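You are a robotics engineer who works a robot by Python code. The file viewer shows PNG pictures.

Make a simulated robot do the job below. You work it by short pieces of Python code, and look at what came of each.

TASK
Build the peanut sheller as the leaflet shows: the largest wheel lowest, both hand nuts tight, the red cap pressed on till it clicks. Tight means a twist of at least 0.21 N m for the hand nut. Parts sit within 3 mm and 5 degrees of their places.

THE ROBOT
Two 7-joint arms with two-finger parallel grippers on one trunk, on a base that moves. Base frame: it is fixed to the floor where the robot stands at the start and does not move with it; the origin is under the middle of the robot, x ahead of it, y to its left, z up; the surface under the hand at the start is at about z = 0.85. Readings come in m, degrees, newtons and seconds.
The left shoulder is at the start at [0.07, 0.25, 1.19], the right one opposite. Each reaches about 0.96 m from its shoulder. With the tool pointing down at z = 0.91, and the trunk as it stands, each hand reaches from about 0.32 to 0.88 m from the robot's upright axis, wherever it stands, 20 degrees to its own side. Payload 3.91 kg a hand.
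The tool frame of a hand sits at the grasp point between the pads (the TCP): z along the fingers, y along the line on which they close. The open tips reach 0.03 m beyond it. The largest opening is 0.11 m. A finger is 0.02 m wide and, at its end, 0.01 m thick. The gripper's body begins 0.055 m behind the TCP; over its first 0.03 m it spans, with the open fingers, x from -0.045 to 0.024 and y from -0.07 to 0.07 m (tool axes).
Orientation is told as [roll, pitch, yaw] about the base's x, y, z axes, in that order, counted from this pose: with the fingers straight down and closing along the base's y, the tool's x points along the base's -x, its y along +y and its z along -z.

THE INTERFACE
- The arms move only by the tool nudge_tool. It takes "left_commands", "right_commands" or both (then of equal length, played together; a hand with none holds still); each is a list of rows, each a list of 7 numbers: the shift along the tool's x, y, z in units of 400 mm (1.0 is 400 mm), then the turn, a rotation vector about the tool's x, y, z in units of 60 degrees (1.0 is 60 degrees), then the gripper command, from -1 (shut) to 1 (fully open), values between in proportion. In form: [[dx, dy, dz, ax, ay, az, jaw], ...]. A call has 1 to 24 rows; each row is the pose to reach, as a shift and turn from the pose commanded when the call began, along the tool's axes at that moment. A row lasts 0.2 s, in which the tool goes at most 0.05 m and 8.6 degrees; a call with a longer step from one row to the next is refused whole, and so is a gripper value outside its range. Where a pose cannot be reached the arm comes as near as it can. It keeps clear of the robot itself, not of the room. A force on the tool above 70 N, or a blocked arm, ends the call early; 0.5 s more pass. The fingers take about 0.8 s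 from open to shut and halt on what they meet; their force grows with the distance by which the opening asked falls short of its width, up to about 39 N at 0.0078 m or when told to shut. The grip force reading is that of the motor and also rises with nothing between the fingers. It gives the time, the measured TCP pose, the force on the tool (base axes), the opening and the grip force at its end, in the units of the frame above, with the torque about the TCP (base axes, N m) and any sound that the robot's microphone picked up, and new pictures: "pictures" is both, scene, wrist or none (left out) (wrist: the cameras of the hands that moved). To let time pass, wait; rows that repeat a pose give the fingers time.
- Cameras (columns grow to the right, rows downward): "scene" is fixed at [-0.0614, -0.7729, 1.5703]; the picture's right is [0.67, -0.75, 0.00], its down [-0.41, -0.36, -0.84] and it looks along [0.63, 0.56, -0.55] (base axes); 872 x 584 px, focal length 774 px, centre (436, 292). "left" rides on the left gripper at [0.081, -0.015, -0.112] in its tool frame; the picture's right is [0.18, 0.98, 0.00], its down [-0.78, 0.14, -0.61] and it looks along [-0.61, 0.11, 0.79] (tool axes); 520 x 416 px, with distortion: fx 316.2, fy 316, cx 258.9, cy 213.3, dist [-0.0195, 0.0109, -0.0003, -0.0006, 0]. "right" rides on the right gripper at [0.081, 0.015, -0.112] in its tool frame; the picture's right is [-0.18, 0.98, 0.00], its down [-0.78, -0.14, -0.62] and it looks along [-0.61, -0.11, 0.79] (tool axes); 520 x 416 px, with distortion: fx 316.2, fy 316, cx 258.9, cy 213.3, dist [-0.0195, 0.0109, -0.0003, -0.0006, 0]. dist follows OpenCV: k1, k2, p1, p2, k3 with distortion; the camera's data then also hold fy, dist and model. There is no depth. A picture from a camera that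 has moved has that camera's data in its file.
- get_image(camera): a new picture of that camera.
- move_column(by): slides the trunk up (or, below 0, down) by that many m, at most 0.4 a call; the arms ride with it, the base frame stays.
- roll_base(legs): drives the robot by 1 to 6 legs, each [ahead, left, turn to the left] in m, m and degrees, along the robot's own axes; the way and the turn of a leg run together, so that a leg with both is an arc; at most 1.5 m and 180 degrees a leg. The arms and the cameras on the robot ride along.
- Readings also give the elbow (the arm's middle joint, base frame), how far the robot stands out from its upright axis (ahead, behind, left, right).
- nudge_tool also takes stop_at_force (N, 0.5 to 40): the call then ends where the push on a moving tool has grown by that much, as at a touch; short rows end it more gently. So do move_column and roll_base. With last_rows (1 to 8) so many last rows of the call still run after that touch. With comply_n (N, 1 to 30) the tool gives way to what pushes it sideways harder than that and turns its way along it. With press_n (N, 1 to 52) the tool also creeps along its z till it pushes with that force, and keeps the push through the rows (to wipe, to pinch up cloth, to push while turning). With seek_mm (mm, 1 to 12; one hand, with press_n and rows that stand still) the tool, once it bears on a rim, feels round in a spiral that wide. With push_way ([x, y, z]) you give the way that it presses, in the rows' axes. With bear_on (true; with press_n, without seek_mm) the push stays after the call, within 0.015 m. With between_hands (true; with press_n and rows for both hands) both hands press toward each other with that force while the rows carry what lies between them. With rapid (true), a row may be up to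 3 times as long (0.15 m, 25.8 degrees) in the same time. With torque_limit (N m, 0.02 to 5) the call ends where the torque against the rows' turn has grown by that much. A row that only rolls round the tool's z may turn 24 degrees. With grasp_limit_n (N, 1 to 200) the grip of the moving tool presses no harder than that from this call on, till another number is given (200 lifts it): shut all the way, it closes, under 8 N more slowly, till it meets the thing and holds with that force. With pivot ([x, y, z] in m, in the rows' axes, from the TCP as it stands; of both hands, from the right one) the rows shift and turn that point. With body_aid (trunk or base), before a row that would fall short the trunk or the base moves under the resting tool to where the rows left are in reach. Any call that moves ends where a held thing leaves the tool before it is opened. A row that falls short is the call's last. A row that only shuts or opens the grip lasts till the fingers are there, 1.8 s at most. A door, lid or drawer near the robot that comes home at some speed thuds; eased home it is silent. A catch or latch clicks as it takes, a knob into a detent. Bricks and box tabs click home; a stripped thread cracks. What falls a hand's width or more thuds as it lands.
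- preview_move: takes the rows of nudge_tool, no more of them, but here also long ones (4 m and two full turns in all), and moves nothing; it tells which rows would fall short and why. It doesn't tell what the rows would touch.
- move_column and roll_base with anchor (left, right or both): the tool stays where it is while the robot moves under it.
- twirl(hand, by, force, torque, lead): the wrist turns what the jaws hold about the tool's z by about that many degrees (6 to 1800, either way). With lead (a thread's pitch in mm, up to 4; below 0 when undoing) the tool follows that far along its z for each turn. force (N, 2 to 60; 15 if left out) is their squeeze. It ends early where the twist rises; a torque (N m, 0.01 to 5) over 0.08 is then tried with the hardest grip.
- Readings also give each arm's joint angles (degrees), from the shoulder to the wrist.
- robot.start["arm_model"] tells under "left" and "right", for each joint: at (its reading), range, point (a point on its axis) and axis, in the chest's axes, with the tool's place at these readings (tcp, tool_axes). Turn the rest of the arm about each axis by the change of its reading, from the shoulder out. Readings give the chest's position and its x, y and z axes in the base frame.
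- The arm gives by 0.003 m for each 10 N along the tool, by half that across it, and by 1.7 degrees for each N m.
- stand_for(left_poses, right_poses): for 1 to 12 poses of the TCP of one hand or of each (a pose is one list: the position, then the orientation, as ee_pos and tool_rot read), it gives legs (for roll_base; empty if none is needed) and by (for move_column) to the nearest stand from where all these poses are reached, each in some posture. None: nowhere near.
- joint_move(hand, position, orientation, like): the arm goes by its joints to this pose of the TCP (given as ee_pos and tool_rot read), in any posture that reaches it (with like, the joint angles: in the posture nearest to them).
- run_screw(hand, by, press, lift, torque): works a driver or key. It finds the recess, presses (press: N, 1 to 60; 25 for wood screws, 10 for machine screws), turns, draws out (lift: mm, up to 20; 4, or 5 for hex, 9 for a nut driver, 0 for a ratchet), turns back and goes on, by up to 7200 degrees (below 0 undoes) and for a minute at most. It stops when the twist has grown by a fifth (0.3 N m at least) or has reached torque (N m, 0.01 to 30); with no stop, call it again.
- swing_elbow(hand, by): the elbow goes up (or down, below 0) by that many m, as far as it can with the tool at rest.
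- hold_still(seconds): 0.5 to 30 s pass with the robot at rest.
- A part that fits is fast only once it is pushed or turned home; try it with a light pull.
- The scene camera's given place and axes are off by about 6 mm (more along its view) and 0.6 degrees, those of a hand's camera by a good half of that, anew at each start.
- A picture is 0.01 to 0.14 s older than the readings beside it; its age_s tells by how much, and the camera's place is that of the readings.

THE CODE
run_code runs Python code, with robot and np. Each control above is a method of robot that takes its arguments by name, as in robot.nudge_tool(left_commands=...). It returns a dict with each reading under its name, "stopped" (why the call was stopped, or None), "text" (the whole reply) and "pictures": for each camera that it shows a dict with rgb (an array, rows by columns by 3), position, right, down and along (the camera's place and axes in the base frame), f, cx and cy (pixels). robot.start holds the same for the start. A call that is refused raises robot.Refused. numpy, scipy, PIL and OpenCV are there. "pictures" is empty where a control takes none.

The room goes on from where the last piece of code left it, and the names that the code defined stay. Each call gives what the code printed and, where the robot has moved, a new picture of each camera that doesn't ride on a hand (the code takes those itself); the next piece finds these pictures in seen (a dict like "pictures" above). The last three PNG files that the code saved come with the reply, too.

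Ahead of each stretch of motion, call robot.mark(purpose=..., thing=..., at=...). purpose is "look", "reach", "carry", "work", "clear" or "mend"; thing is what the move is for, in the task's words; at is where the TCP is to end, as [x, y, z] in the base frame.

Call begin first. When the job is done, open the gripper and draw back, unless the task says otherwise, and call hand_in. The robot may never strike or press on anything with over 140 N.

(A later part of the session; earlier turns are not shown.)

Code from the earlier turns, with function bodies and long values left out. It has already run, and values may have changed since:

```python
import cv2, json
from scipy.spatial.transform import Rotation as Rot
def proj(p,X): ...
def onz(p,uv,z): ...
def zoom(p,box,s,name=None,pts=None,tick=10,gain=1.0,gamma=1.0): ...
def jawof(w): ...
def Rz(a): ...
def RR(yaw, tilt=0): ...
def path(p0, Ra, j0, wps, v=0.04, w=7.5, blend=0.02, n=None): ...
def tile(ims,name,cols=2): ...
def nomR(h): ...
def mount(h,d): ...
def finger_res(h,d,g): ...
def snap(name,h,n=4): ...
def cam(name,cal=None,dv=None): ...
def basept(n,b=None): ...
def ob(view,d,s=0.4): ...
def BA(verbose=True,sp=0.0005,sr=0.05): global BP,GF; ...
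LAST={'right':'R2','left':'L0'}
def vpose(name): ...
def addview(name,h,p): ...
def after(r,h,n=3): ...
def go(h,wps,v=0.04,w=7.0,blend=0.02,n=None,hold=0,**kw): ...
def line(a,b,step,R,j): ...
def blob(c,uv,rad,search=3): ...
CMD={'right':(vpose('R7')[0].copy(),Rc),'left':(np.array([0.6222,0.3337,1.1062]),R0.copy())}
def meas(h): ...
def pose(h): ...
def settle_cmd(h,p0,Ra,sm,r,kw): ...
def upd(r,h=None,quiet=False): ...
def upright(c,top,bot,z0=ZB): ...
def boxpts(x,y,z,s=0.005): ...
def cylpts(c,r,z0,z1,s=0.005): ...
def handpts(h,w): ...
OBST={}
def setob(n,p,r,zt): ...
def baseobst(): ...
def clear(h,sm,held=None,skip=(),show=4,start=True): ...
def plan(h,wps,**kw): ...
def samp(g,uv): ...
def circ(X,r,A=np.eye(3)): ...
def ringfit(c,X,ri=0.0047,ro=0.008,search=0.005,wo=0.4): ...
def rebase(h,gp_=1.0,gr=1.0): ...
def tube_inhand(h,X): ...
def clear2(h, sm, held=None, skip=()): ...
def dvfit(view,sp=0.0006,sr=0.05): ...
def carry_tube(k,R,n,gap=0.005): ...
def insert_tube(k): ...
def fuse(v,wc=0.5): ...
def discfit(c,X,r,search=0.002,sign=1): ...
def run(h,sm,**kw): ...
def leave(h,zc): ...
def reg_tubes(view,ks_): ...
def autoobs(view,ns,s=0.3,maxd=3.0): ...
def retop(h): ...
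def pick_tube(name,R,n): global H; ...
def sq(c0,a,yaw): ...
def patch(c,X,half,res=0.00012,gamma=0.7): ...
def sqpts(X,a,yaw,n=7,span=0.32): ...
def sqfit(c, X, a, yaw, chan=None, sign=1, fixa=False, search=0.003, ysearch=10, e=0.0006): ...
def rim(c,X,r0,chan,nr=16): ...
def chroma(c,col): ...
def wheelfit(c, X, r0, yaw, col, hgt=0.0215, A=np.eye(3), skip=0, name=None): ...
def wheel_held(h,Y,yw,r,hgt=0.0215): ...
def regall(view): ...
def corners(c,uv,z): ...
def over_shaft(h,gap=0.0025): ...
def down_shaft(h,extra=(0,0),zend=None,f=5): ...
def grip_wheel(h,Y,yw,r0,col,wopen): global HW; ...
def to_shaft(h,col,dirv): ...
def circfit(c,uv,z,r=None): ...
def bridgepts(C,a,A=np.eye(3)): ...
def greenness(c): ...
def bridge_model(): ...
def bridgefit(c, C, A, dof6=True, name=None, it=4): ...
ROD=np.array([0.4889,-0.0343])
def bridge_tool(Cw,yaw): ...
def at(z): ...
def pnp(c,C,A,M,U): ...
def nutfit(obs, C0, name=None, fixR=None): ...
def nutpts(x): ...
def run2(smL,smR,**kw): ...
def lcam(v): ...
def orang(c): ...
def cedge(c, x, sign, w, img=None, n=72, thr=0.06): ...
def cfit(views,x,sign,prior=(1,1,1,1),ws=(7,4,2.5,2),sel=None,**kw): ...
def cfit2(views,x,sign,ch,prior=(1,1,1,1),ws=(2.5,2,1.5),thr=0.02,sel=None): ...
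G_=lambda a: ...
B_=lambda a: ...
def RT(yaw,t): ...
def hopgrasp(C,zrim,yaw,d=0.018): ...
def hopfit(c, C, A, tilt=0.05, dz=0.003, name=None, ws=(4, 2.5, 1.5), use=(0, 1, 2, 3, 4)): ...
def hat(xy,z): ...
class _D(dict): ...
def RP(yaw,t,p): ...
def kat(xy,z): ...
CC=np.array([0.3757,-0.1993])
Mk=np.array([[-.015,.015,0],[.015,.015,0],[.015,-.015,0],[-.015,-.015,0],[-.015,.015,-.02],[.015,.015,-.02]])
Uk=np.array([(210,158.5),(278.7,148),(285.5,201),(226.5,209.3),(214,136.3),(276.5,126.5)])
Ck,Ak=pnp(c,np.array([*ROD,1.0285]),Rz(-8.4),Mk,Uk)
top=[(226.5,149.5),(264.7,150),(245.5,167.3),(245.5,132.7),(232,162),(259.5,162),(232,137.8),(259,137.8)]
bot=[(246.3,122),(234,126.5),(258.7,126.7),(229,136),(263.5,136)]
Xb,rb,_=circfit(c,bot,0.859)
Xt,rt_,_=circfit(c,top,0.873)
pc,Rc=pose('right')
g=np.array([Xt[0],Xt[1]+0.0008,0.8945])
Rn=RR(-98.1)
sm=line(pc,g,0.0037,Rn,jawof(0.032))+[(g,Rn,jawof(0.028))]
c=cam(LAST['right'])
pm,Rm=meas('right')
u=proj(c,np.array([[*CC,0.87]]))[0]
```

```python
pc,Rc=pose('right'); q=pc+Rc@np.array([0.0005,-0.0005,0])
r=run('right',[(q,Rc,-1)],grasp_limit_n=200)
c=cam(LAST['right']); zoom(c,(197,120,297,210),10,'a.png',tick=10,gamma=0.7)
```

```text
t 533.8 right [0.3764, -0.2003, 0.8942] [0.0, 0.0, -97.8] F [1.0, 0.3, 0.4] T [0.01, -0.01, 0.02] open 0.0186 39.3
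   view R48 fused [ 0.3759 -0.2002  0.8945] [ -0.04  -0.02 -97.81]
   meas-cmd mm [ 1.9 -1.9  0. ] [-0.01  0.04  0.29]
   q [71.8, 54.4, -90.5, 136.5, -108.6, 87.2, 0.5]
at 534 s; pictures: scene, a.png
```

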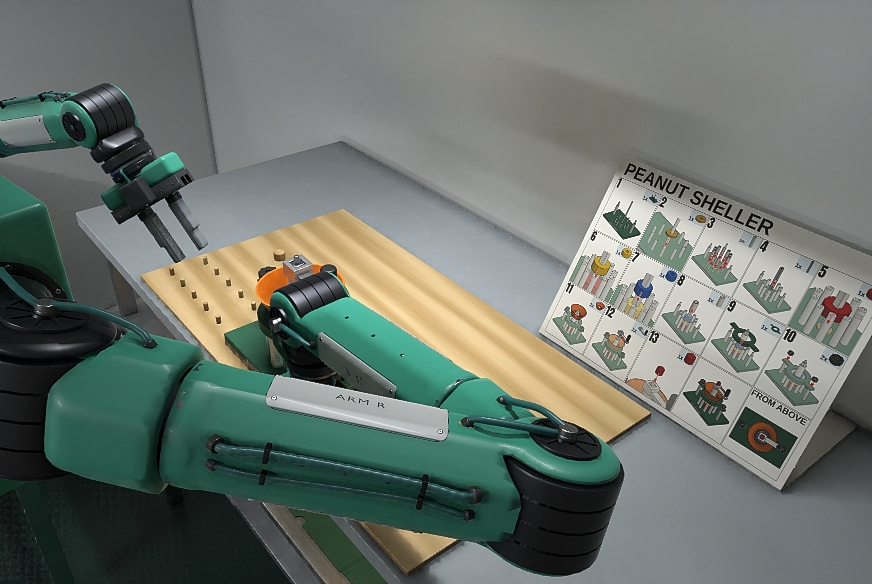

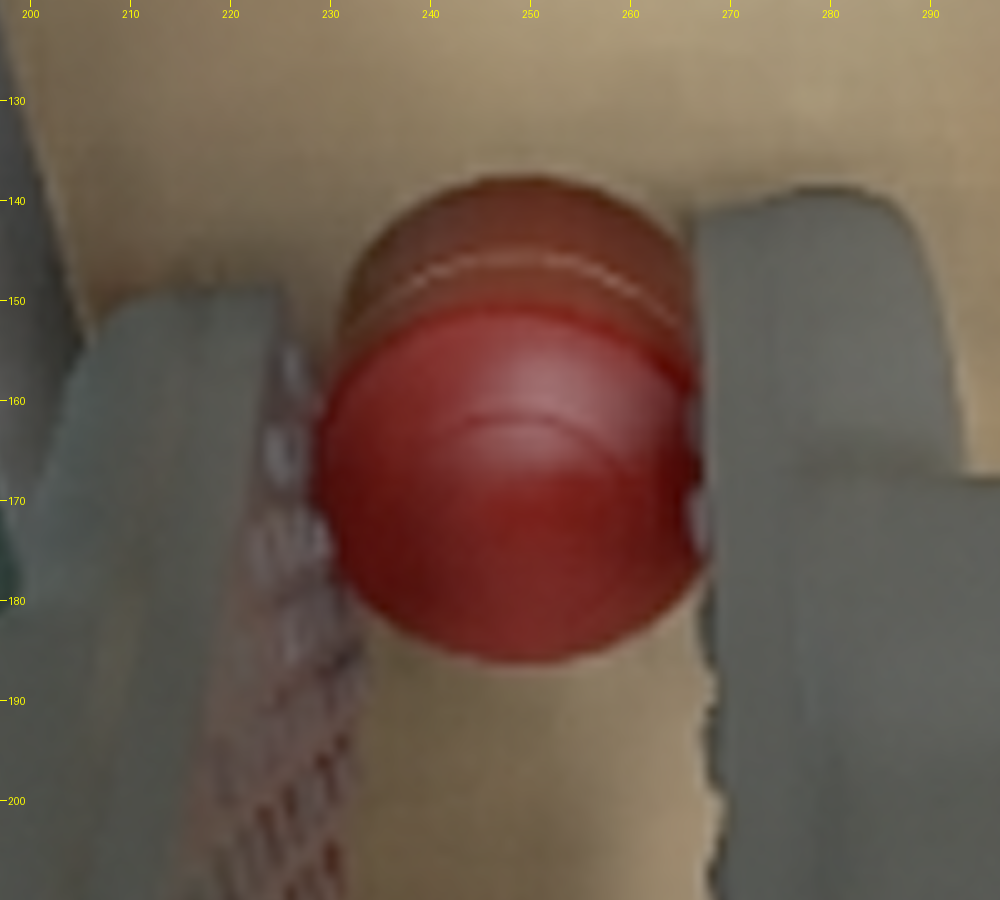

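```python
c=cam('R48'); pm,Rm=meas('right')
top48=[(228,167.5),(249,186.3),(248.5,150.5),(234,180),(263,181),(234,155.7),(262.5,155)]
Xt,rt_,e_=circfit(c,top48,0.873); print(Xt,rt_,e_)
Xb,rb,e_=circfit(c,[(249.3,137.4),(237,141.3),(261,141.7),(232,148.5),(266,148.5)],0.859); print(Xb,rb)
CH=Rm.T@(np.array([*(Xt[:2]*0.6+Xb[:2]*0.4),0.859])-pm); print('cap mouth in tool',CH)
pc,Rc=pose('right'); Rn=RR(-98.1)
def cat(xy,z): return np.array([xy[0],xy[1],z])-Rn@CH
RT_=np.array([0.4887,-0.0342]); pc=pc+[0.001,-0.001,0]
robot.mark(purpose="carry",thing="red cap",at=[float(v) for v in cat(RT_,1.04)])
sm=line(pc,pc+[0,0,0.014],0.007,Rn,-1)
sm+=path(sm[-1][0],Rn,-1,[(np.array([*CC,0.97]),Rn),(np.array([0.382,-0.165,1.04]),Rn),(np.array([0.425,-0.055,1.095]),Rn),(cat(RT_,1.06),Rn),(cat(RT_,1.055),Rn)],v=0.032,blend=0.012)
sm+=line(cat(RT_,1.055),cat(RT_,1.043),0.0024,Rn,-1)
print(len(sm)); clear('right',sm,held=(CH+np.r_[circ([0,0,0],0.01),circ([0,0,0],0.004)],0.0186),skip=('cap',),show=8)
r=run('right',sm)
c=cam(LAST['right']); pm,Rm=meas('right'); Xm=pm+Rm@CH; print('mouth',Xm)
hub=Ck+np.r_[Mk,sq([0,0,0],0.0178,0)]@Ak.T
zoom(c,(195,105,305,205),9,'a.png',tick=10,gamma=0.7,pts=proj(c,np.r_[hub,circ(Xm,0.0097)[::2],circ([*RT_,1.0285],0.0035)[::4]]))
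snap('L77','left',4); c=cam('L77'); zoom(c,(385,140,475,230),11,'b.png',tick=10,gamma=0.7,pts=proj(c,np.r_[hub[:4],circ(Xm,0.0097)[::2],circ(Xm+[0,0,0.014],0.0099)[::2],circ([*RT_,1.0378],0.0035)[::4]]))
```

```text
[ 0.3758 -0.1996  0.873 ] 0.009760487314820947 0.0001453021144644344
[ 0.3758 -0.199   0.859 ] 0.009125395437544485
cap mouth in tool [ 0.0008 -0.0002  0.0355]
19
   clear: [('rod', 'held', np.float64(4.2), 0.97), ('rod', 'finger', np.float64(11.4), 0.97), ('shaft', 'held', np.float64(13.0), 0.97), ('crankhub', 'held', np.float64(14.0), 0.97), ('shaft', 'finger', np.float64(18.5), 0.97), ('crankarm0', 'held', np.float64(18.8), 0.97), ('crankhub', 'finger', np.float64(19.5), 0.97), ('crankarm0', 'finger', np.float64(24.4), 0.97)]
t 537.9 right [0.4876, -0.0361, 1.0778] [0.0, -0.1, -97.8] F [0.6, 0.1, -0.4] T [-0.02, 0.02, -0.01] open 0.0186 38.8
   view R49 fused [ 0.4874 -0.036   1.0785] [ -0.01  -0.07 -97.81]
   meas-cmd mm [-1.4 -1.  -0. ] [-0.07  0.01  0.29]
   q [91.3, 24.6, -79.3, 110.6, -85.1, 100.1, 4.3]
mouth [ 0.4873 -0.0352  1.043 ]
at 538 s; pictures: scene, a.png, b.png
```

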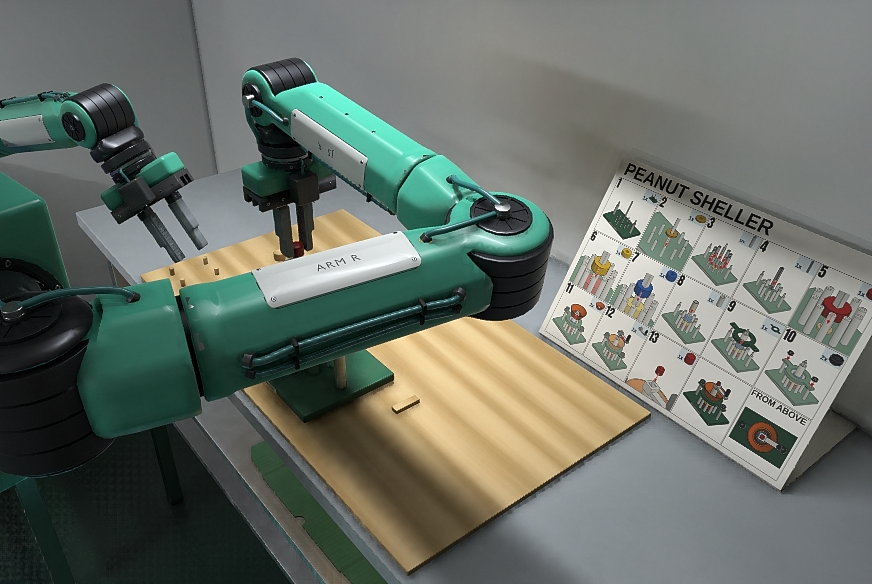

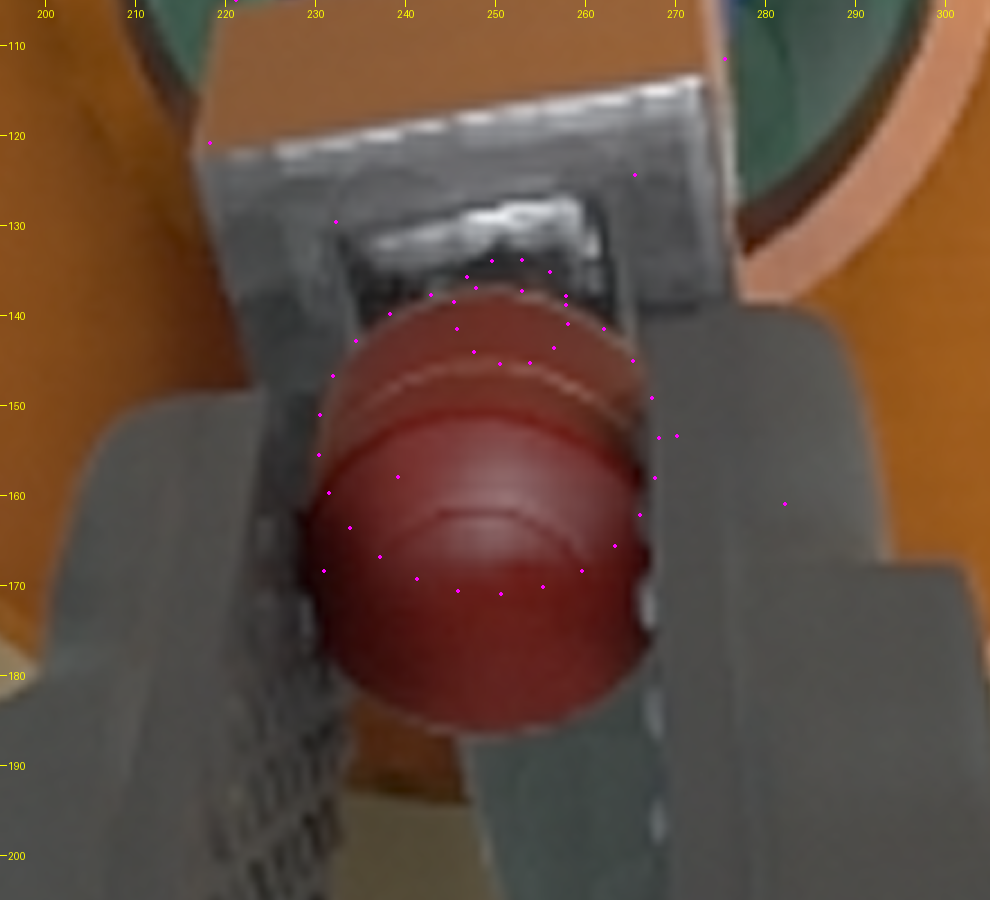

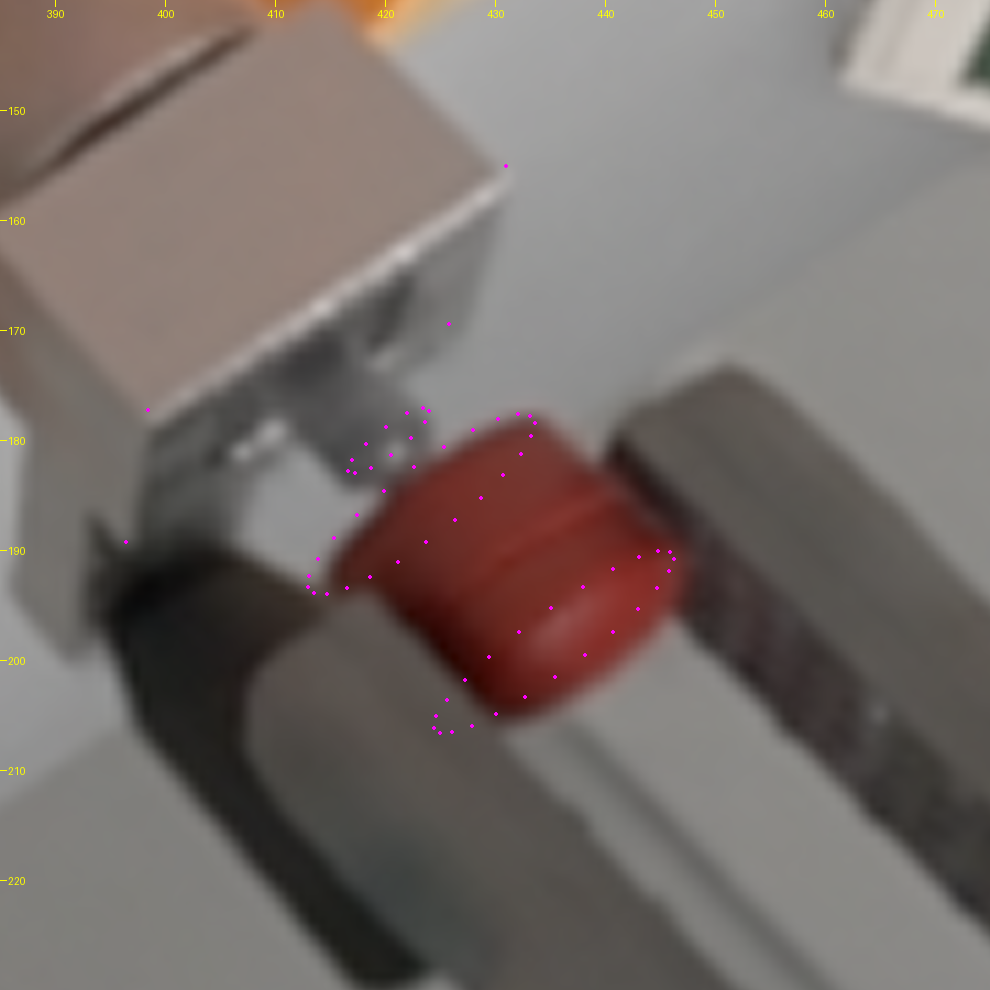

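```python
c=cam('R49'); U=np.array([(216,122.3),(274,113)]); d=(onz(c,U,hub[0,2])-hub[:2]).mean(0); print('rod in this view',np.array([0.4883,-0.0339])+d[:2],'mouth',Xm)
pc,Rc=pose('right'); q=pc+np.array([-0.0001,0.0001,-0.001])
robot.mark(purpose="work",thing="red cap",at=[float(q[0]),float(q[1]),1.064])
sm=[(q,Rc,-1)]+line(q,q-[0,0,0.014],0.001,Rc,-1)
r=run('right',sm,stop_at_force=6); print(r['stopped'])
c=cam(LAST['right']); pm,Rm=meas('right'); Xm=pm+Rm@CH; print('mouth',Xm)
zoom(c,(195,105,305,205),9,'a.png',tick=10,gamma=0.7,pts=proj(c,np.r_[hub,circ(Xm,0.0097)[::2]]))
snap('L78','left',4); c=cam('L78'); zoom(c,(380,135,470,225),11,'b.png',tick=10,gamma=0.7)
```

```text
rod in this view [ 0.4871 -0.0343] mouth [ 0.4873 -0.0352  1.043 ]
t 541.5 right [0.4897, -0.0348, 1.0668] [0.0, -0.1, -97.8] F [-0.6, 0.4, 0.7] T [0.03, -0.01, -0.01] open 0.0186 39.0
    ["stopped in row 15 (right hand): the force on the tool changed by as much as was asked; the commanded pose now lies on the row's line, as far along as the tool got"]
   view R50 fused [ 0.489  -0.0353  1.0673] [ -0.    -0.1  -97.84]
   meas-cmd mm [ 0.3 -0.3  0. ] [-0.1   0.02  0.26]
   q [90.4, 24.5, -80.0, 110.7, -86.2, 99.4, 4.3]
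stopped in row 15 (right hand): the force on the tool changed by as much as was asked; the commanded pose now lies on the row's line, as far along as the tool got
mouth [ 0.4888 -0.0345  1.0317]
at 541 s; pictures: scene, a.png, b.png
```

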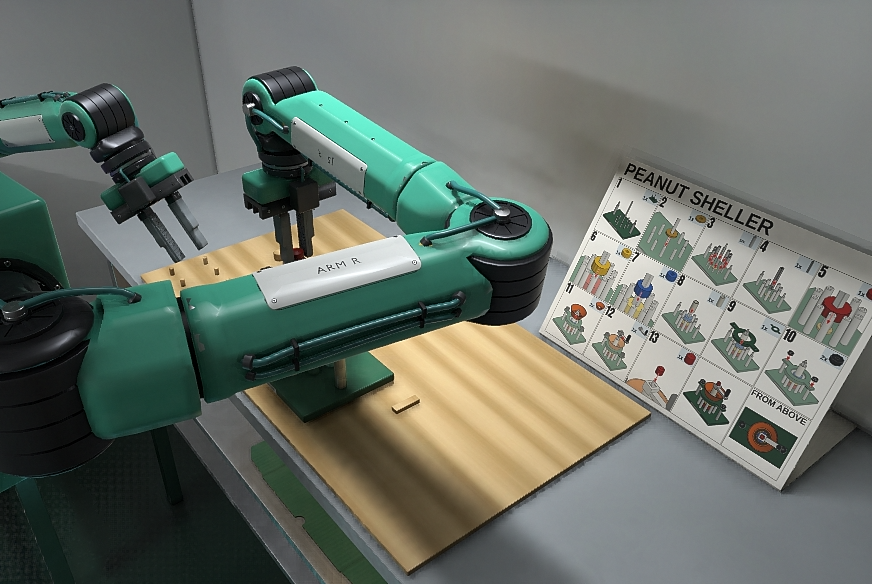

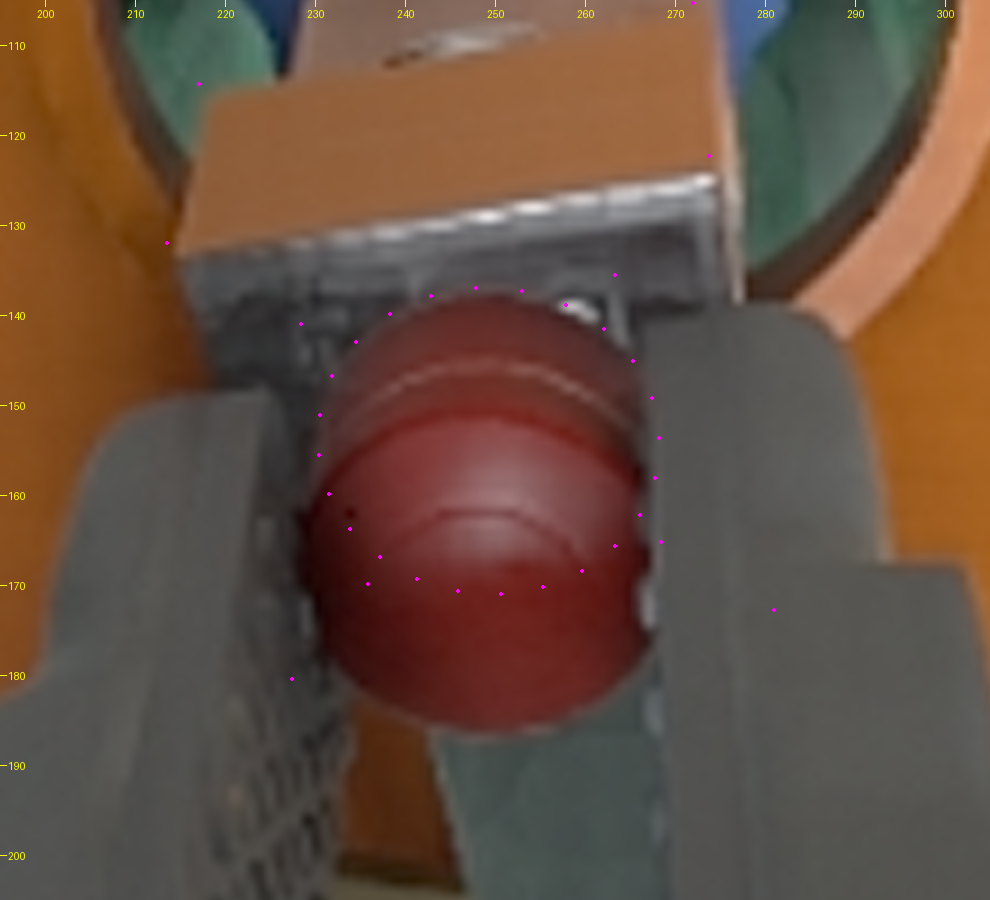

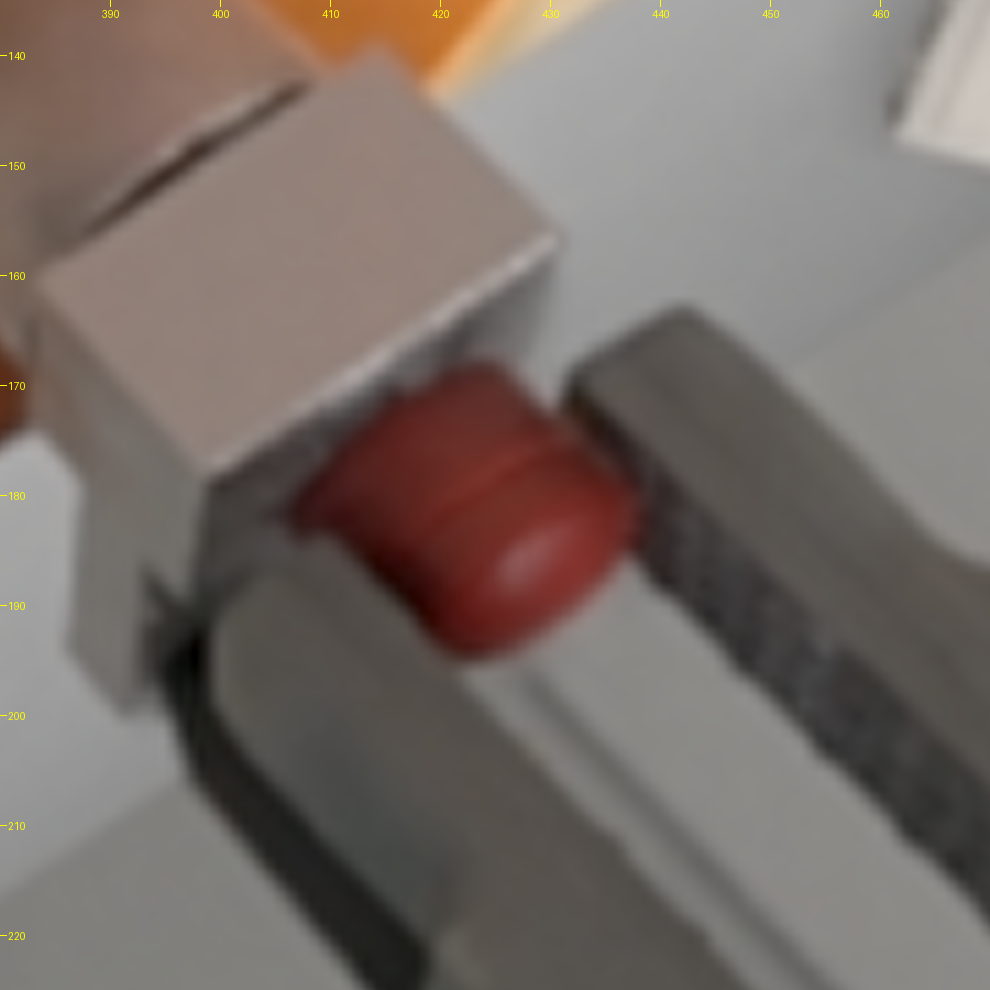

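```python
pc,Rc=pose('right')
r=run('right',[(pc,Rc,-1)]*8,press_n=25); print(r['stopped']); print({k:v for k,v in r.items() if 'sound' in k or 'heard' in k or 'mean' in k})
c=cam(LAST['right']); pm,Rm=meas('right'); Xm=pm+Rm@CH; print('mouth',Xm)
zoom(c,(195,105,305,205),9,'a.png',tick=10,gamma=0.7,pts=proj(c,np.r_[hub,circ(Xm,0.0097)[::2]]))
snap('L79','left',4); c=cam('L79'); zoom(c,(380,135,470,225),11,'b.png',tick=10,gamma=0.7)
```

```text
t 543.2 right [0.4881, -0.034, 1.0656] [0.4, 0.3, -98.0] F [1.5, -0.9, 25.2] T [0.06, -0.05, -0.02] open 0.0185 39.4
    ['heard: snap']
   view R51 fused [ 0.4877 -0.0342  1.0657] [  0.36   0.24 -97.95]
   meas-cmd mm [0. 0. 0.] [ 0.18 -0.39  0.15]
   q [90.1, 24.7, -80.0, 110.8, -86.8, 99.0, 4.3]
None
{'left_mean force': [0.01, 0.25, 0.0], 'right_mean force': [1.06, 0.26, 20.61], 'heard': 'snap'}
mouth [ 0.4879 -0.0333  1.0302]
at 543 s; pictures: scene, a.png, b.png
```

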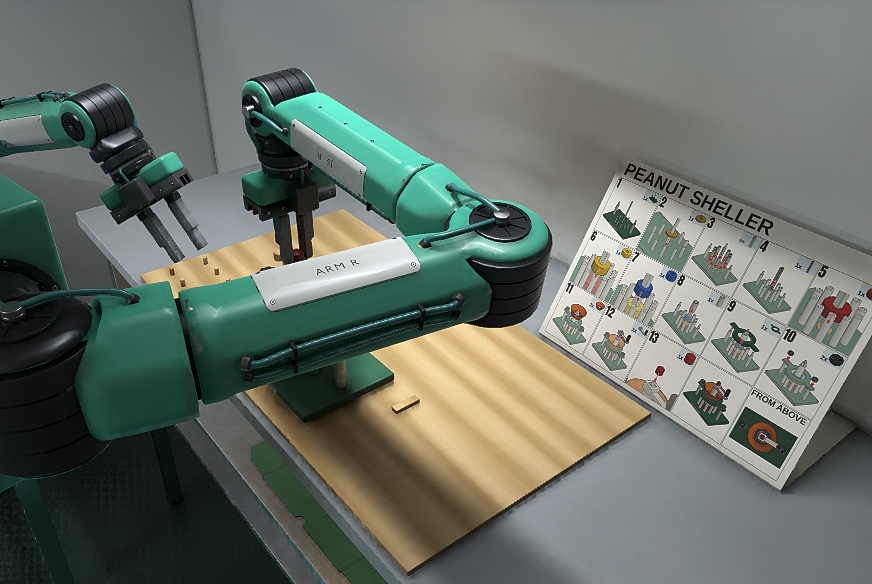

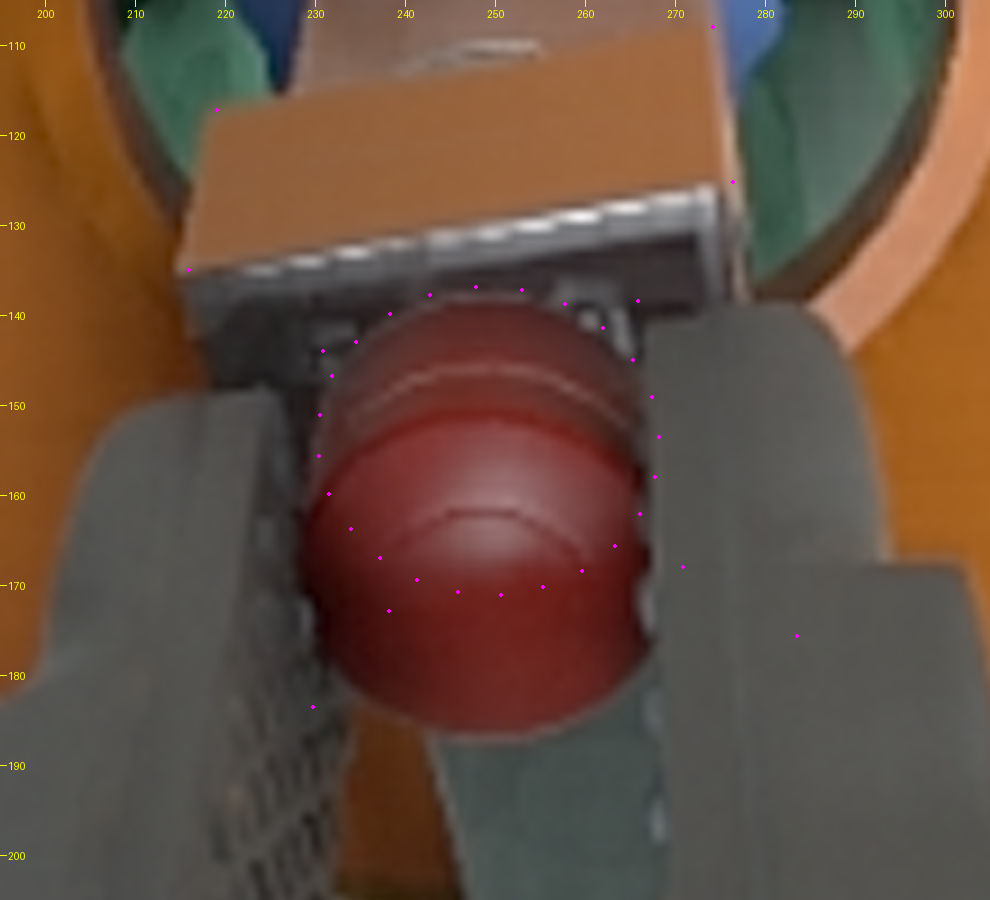

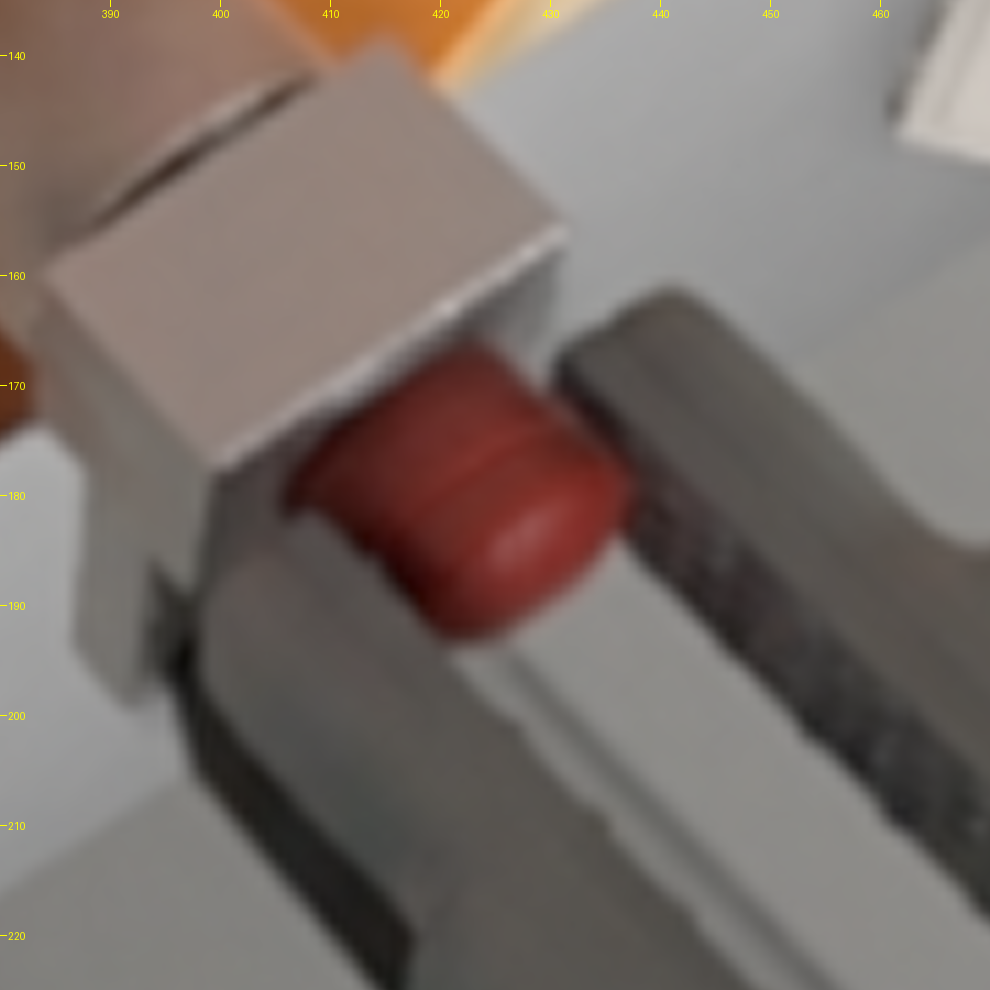

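```python
r=robot.hold_still(seconds=0.5); after(r,'right'); print(r['right_mean force'])
```

```text
t 543.7 right [0.4881, -0.034, 1.0656] [0.4, 0.3, -98.0] F [2.0, -0.4, 24.3] T [0.05, -0.03, -0.04] open 0.0185 38.2
   view R52 fused [ 0.4877 -0.0342  1.0657] [  0.35   0.24 -97.95]
[1.08, -0.38, 24.25]
at 544 s; pictures: scene
```

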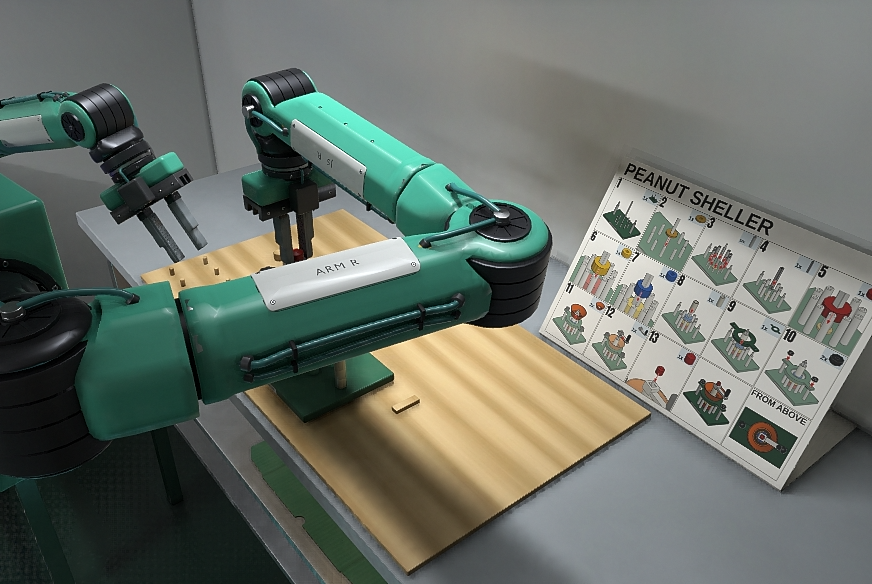

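```python
pc,Rc=pose('right')
sm=line(pc,pc+[0,0,0.006],0.001,Rc,-1); sm+=[sm[-1]]*2
r=run('right',sm,stop_at_force=27); print(r['stopped'],r.get('right_mean force'),r.get('heard'))
```

```text
t 545.5 right [0.4883, -0.0341, 1.0656] [0.0, 0.2, -97.9] F [-2.7, 0.4, 10.8] T [0.06, 0.09, -0.03] open 0.0185 39.2
   view R53 fused [ 0.4877 -0.0338  1.0653] [ -0.05   0.19 -97.84]
   meas-cmd mm [-0.1  0.4 -6.4] [0.19 0.03 0.26]
   q [90.1, 24.7, -80.0, 110.6, -86.5, 99.1, 4.1]
None [-3.42, 0.72, 10.6] None
at 546 s; pictures: scene
```

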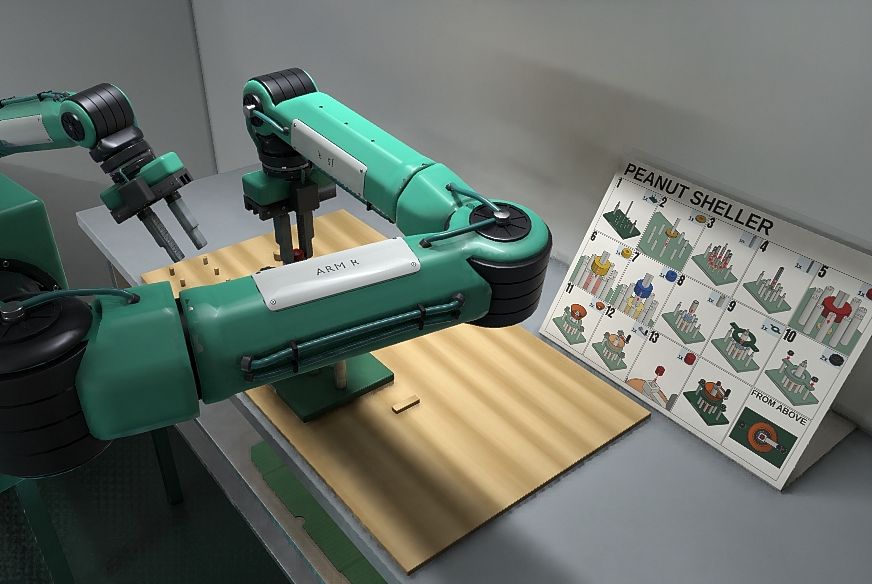

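```python
pc,Rc=pose('right')
sm=line(pc,pc+[-0.0004,0,0.006],0.001,Rc,-1); sm+=[sm[-1]]*2
r=run('right',sm,stop_at_force=18); print(r['stopped'],r.get('right_mean force'),r.get('heard'))
snap('L80','left',4); tile([zoom(cam(v),(390,145,450,205),10,tick=10,gamma=0.7) for v in('L78','L79','L80')],'b.png',cols=3)
```

```text
t 547.5 right [0.4882, -0.0343, 1.0656] [0.0, 0.1, -97.9] F [3.8, 1.9, -3.2] T [0.09, 0.04, -0.08] open 0.0185 39.1
   view R54 fused [ 0.4875 -0.0341  1.0653] [ -0.05   0.12 -97.86]
   meas-cmd mm [  0.2   0.2 -12.4] [0.12 0.03 0.24]
   q [90.2, 24.8, -79.9, 111.1, -86.4, 99.2, 4.5]
None [2.78, 2.2, -3.36] None
at 548 s; pictures: scene, b.png
```

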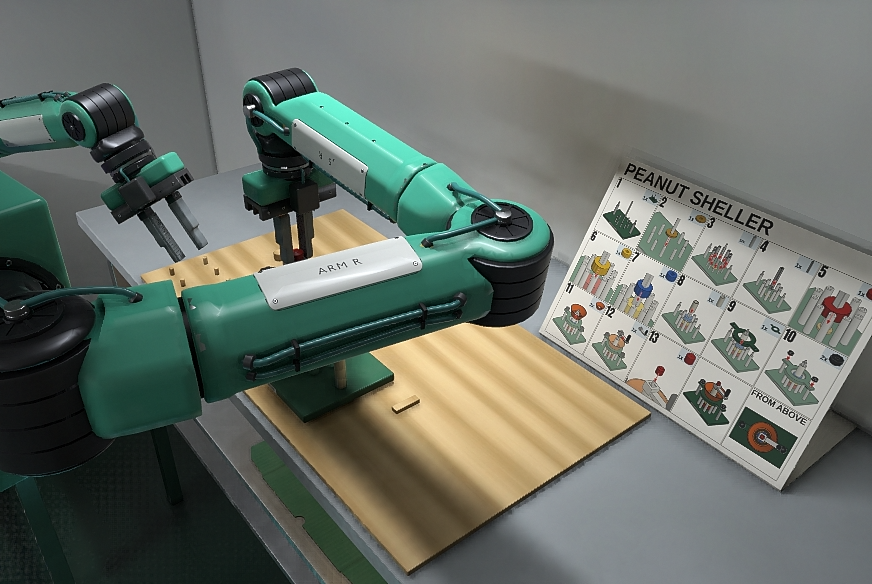

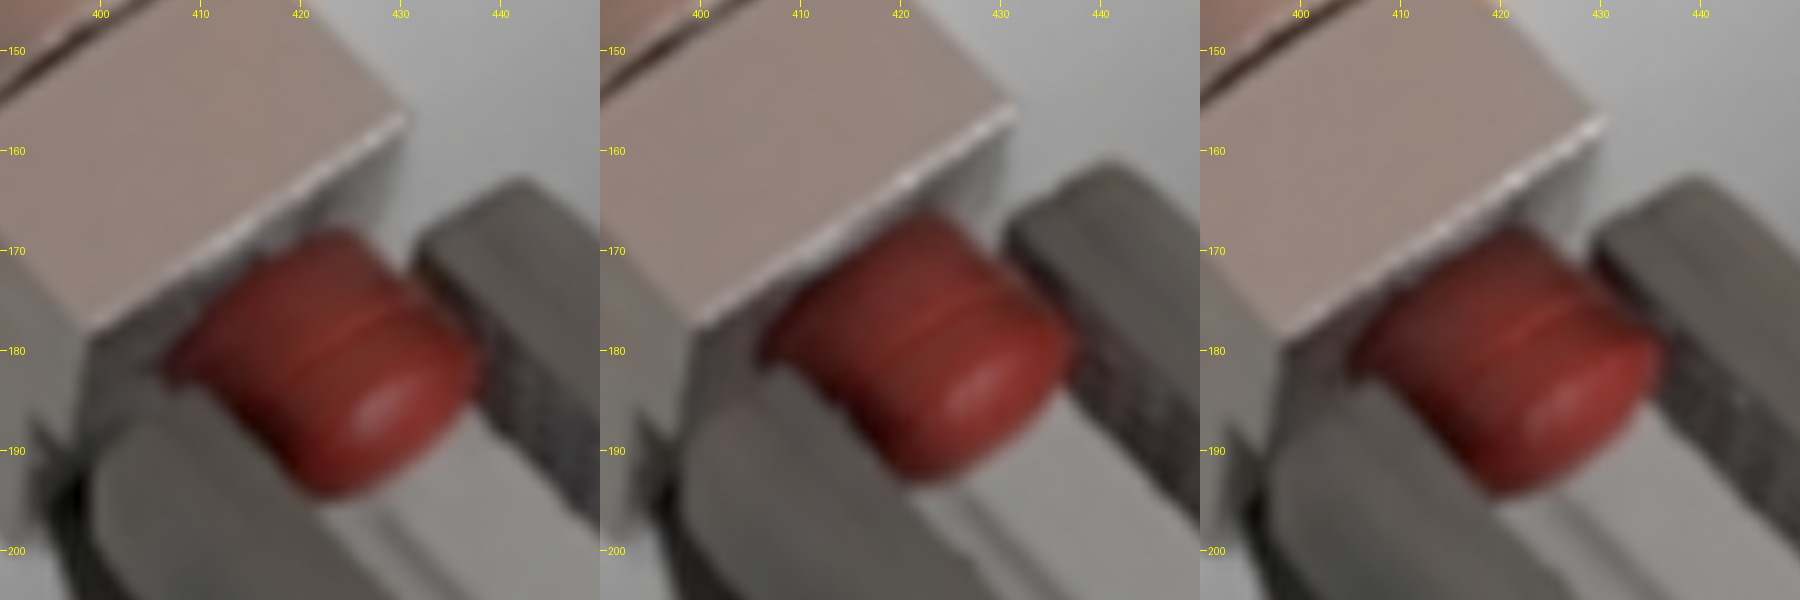

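```python
pm,Rm=meas('right'); CMD['right']=(pm+np.array([0,0,0.0013]),pose('right')[1]); pc,Rc=pose('right')
setob('cap',ROD,0.0105,1.046)
q=pc-[0,0,0.001]; j=jawof(0.034); end=np.array([0.48,-0.36,1.11])
robot.mark(purpose="clear",thing="red cap",at=[float(v) for v in end])
sm=[(q,Rc,j),(q,Rc,j)]+path(q,Rc,j,[(q+[0,0,0.062],Rc,jawof(0.045)),(np.array([0.483,-0.17,1.128]),Rc,jawof(0.07)),(end,Rc,jawof(0.08))],v=0.035,blend=0.014)
print(len(sm)); clear('right',sm[2:],show=6)
r=run('right',sm); print(r.get('heard'))
snap('Sf','scene',8); s=cam('Sf'); zoom(s,(210,230,410,430),5.5,'a.png',tick=20,gamma=0.8)
snap('L81','left',4); c=cam('L81'); zoom(c,(180,0,500,250),3.8,'b.png',tick=20,gamma=0.65)
```

```text
15
   clear: [('cap', 'finger', np.float64(9.0), 0.0), ('rod', 'finger', np.float64(19.0), 0.0), ('shaft', 'finger', np.float64(22.7), 0.0), ('crankhub', 'finger', np.float64(22.9), 0.0), ('crankarm0', 'finger', np.float64(29.7), 0.0), ('crankgrip', 'finger', np.float64(31.6), 0.31)]
t 551.7 right [0.4808, -0.3589, 1.1131] [0.4, -0.1, -97.7] F [0.4, -0.1, -0.3] T [-0.06, -0.01, 0.01] open 0.0799 0.0
   view R55 fused [ 0.4806 -0.3594  1.1134] [  0.35  -0.13 -97.63]
   meas-cmd mm [0.6 0.6 3.4] [-0.18 -0.33  0.47]
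   q [96.2, 69.5, -79.0, 117.5, -80.7, 103.6, -33.1]
None
at 552 s; pictures: scene, a.png, b.png
```

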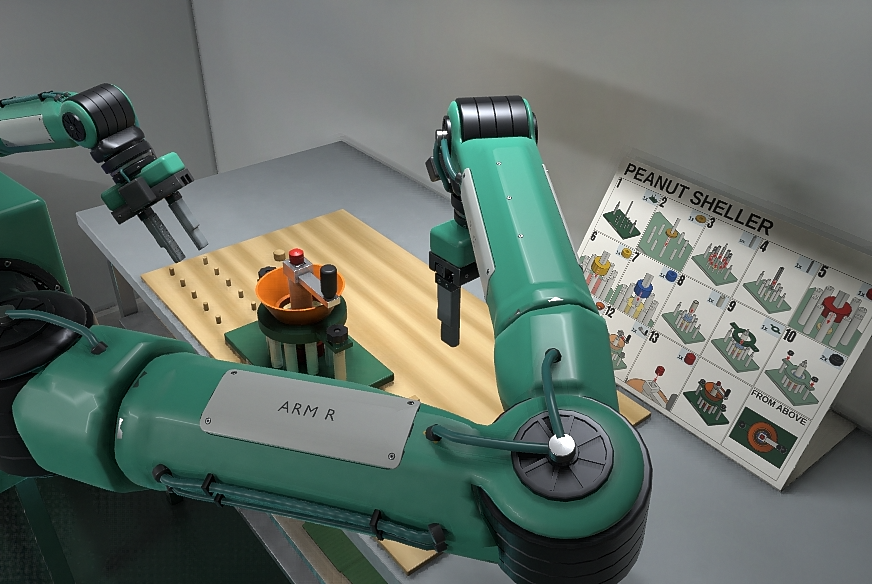

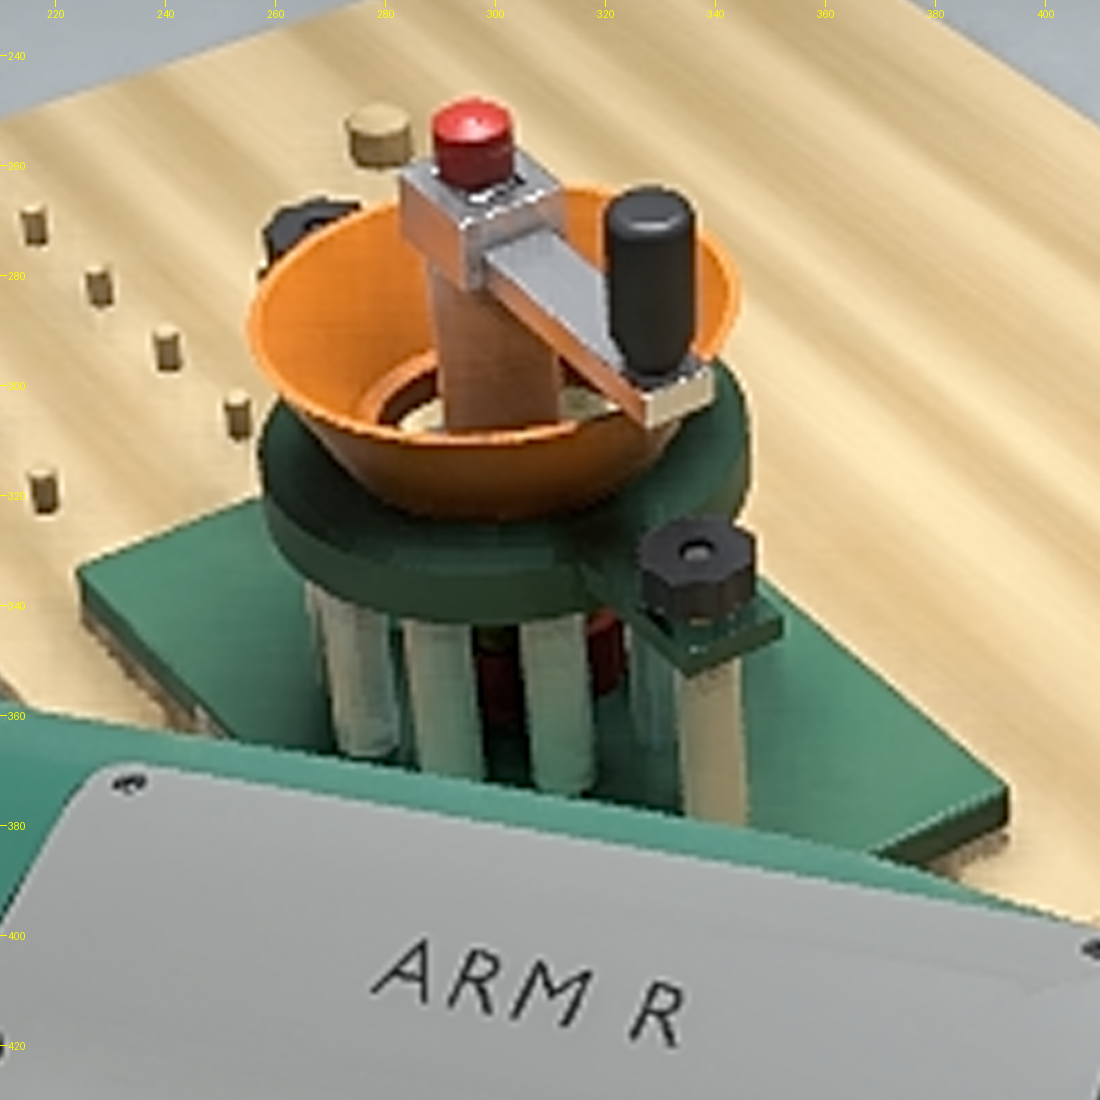

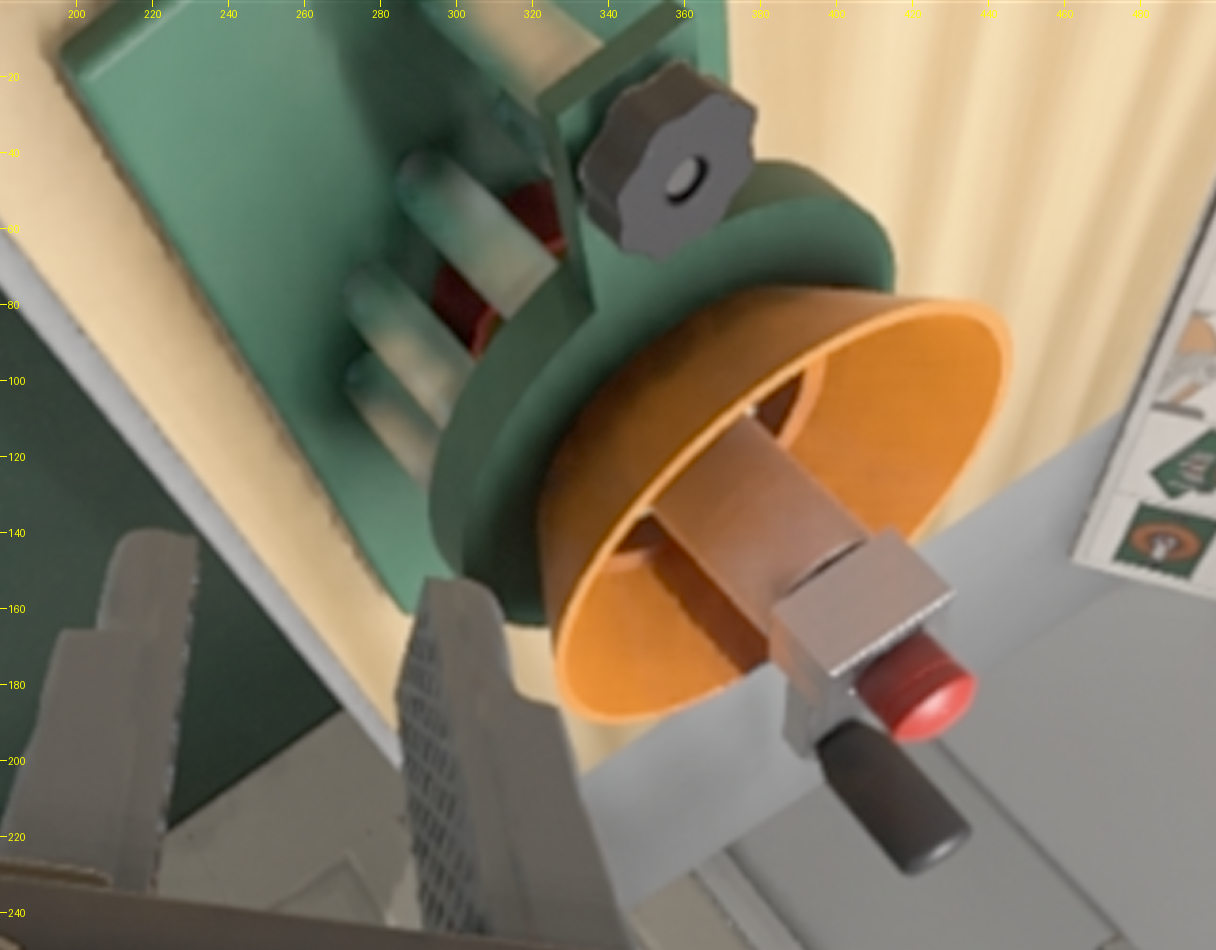

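```python
s=cam('Sf'); c=cam('L81')
z1=zoom(s,(275,240,350,315),13,tick=10,gamma=0.8,pts=proj(s,np.r_[hub,circ([0.4887,-0.0342,1.0302],0.0097)[::3],circ([0.4887,-0.0342,1.0442],0.0099)[::3]]))
z2=zoom(c,(372,133,447,208),13,tick=10,gamma=0.7,pts=proj(c,np.r_[hub,circ([0.4887,-0.0342,1.0302],0.0097)[::3],circ([0.4887,-0.0342,1.0442],0.0099)[::3]]))
tile([z1,z2],'a.png')
d=[cv2.phaseCorrelate(cv2.cvtColor(cam(a)['rgb'][y0:y1,x0:x1],cv2.COLOR_RGB2GRAY).astype(np.float64),cv2.cvtColor(cam('L81')['rgb'][y0:y1,x0:x1],cv2.COLOR_RGB2GRAY).astype(np.float64))[0] for a,(x0,y0,x1,y1) in(('L76',(378,135,432,176)),('L76',(385,192,440,232)),('L72',(320,70,450,135)))]
print(np.round(d,2))
Ch,Ah=hopfit(c,np.array([0.489,-0.035,0.9456]),np.eye(3))
for h in('left','right'):
    p_,R_=meas(h); X=p_+np.concatenate(list(handpts(h,0.03 if h=='left' else 0.08).values()))@R_.T; o=[]
    for n,(cc,rr,zt) in OBST.items():
        a=np.hypot(X[:,0]-cc[0],X[:,1]-cc[1])-rr; b=X[:,2]-zt; o.append((np.where((a>0)&(b>0),np.hypot(a,b),np.maximum(a,b)).min().round(3),n))
    print(h,sorted(o)[:3])
```

```text
[[ 0.13  0.38]
 [ 0.19 -0.02]
 [ 0.35 -0.74]]
   hopper [ 0.4897 -0.0376  0.9448] axis deg [-0.07 -0.13] n 137 med 0.17
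left [(np.float64(0.086), 'hopper'), (np.float64(0.086), 'nutL'), (np.float64(0.095), 'armL1')]
right [(np.float64(0.21), 'crankgrip'), (np.float64(0.233), 'nutR'), (np.float64(0.236), 'armR1')]
at 552 s; pictures: a.png
```

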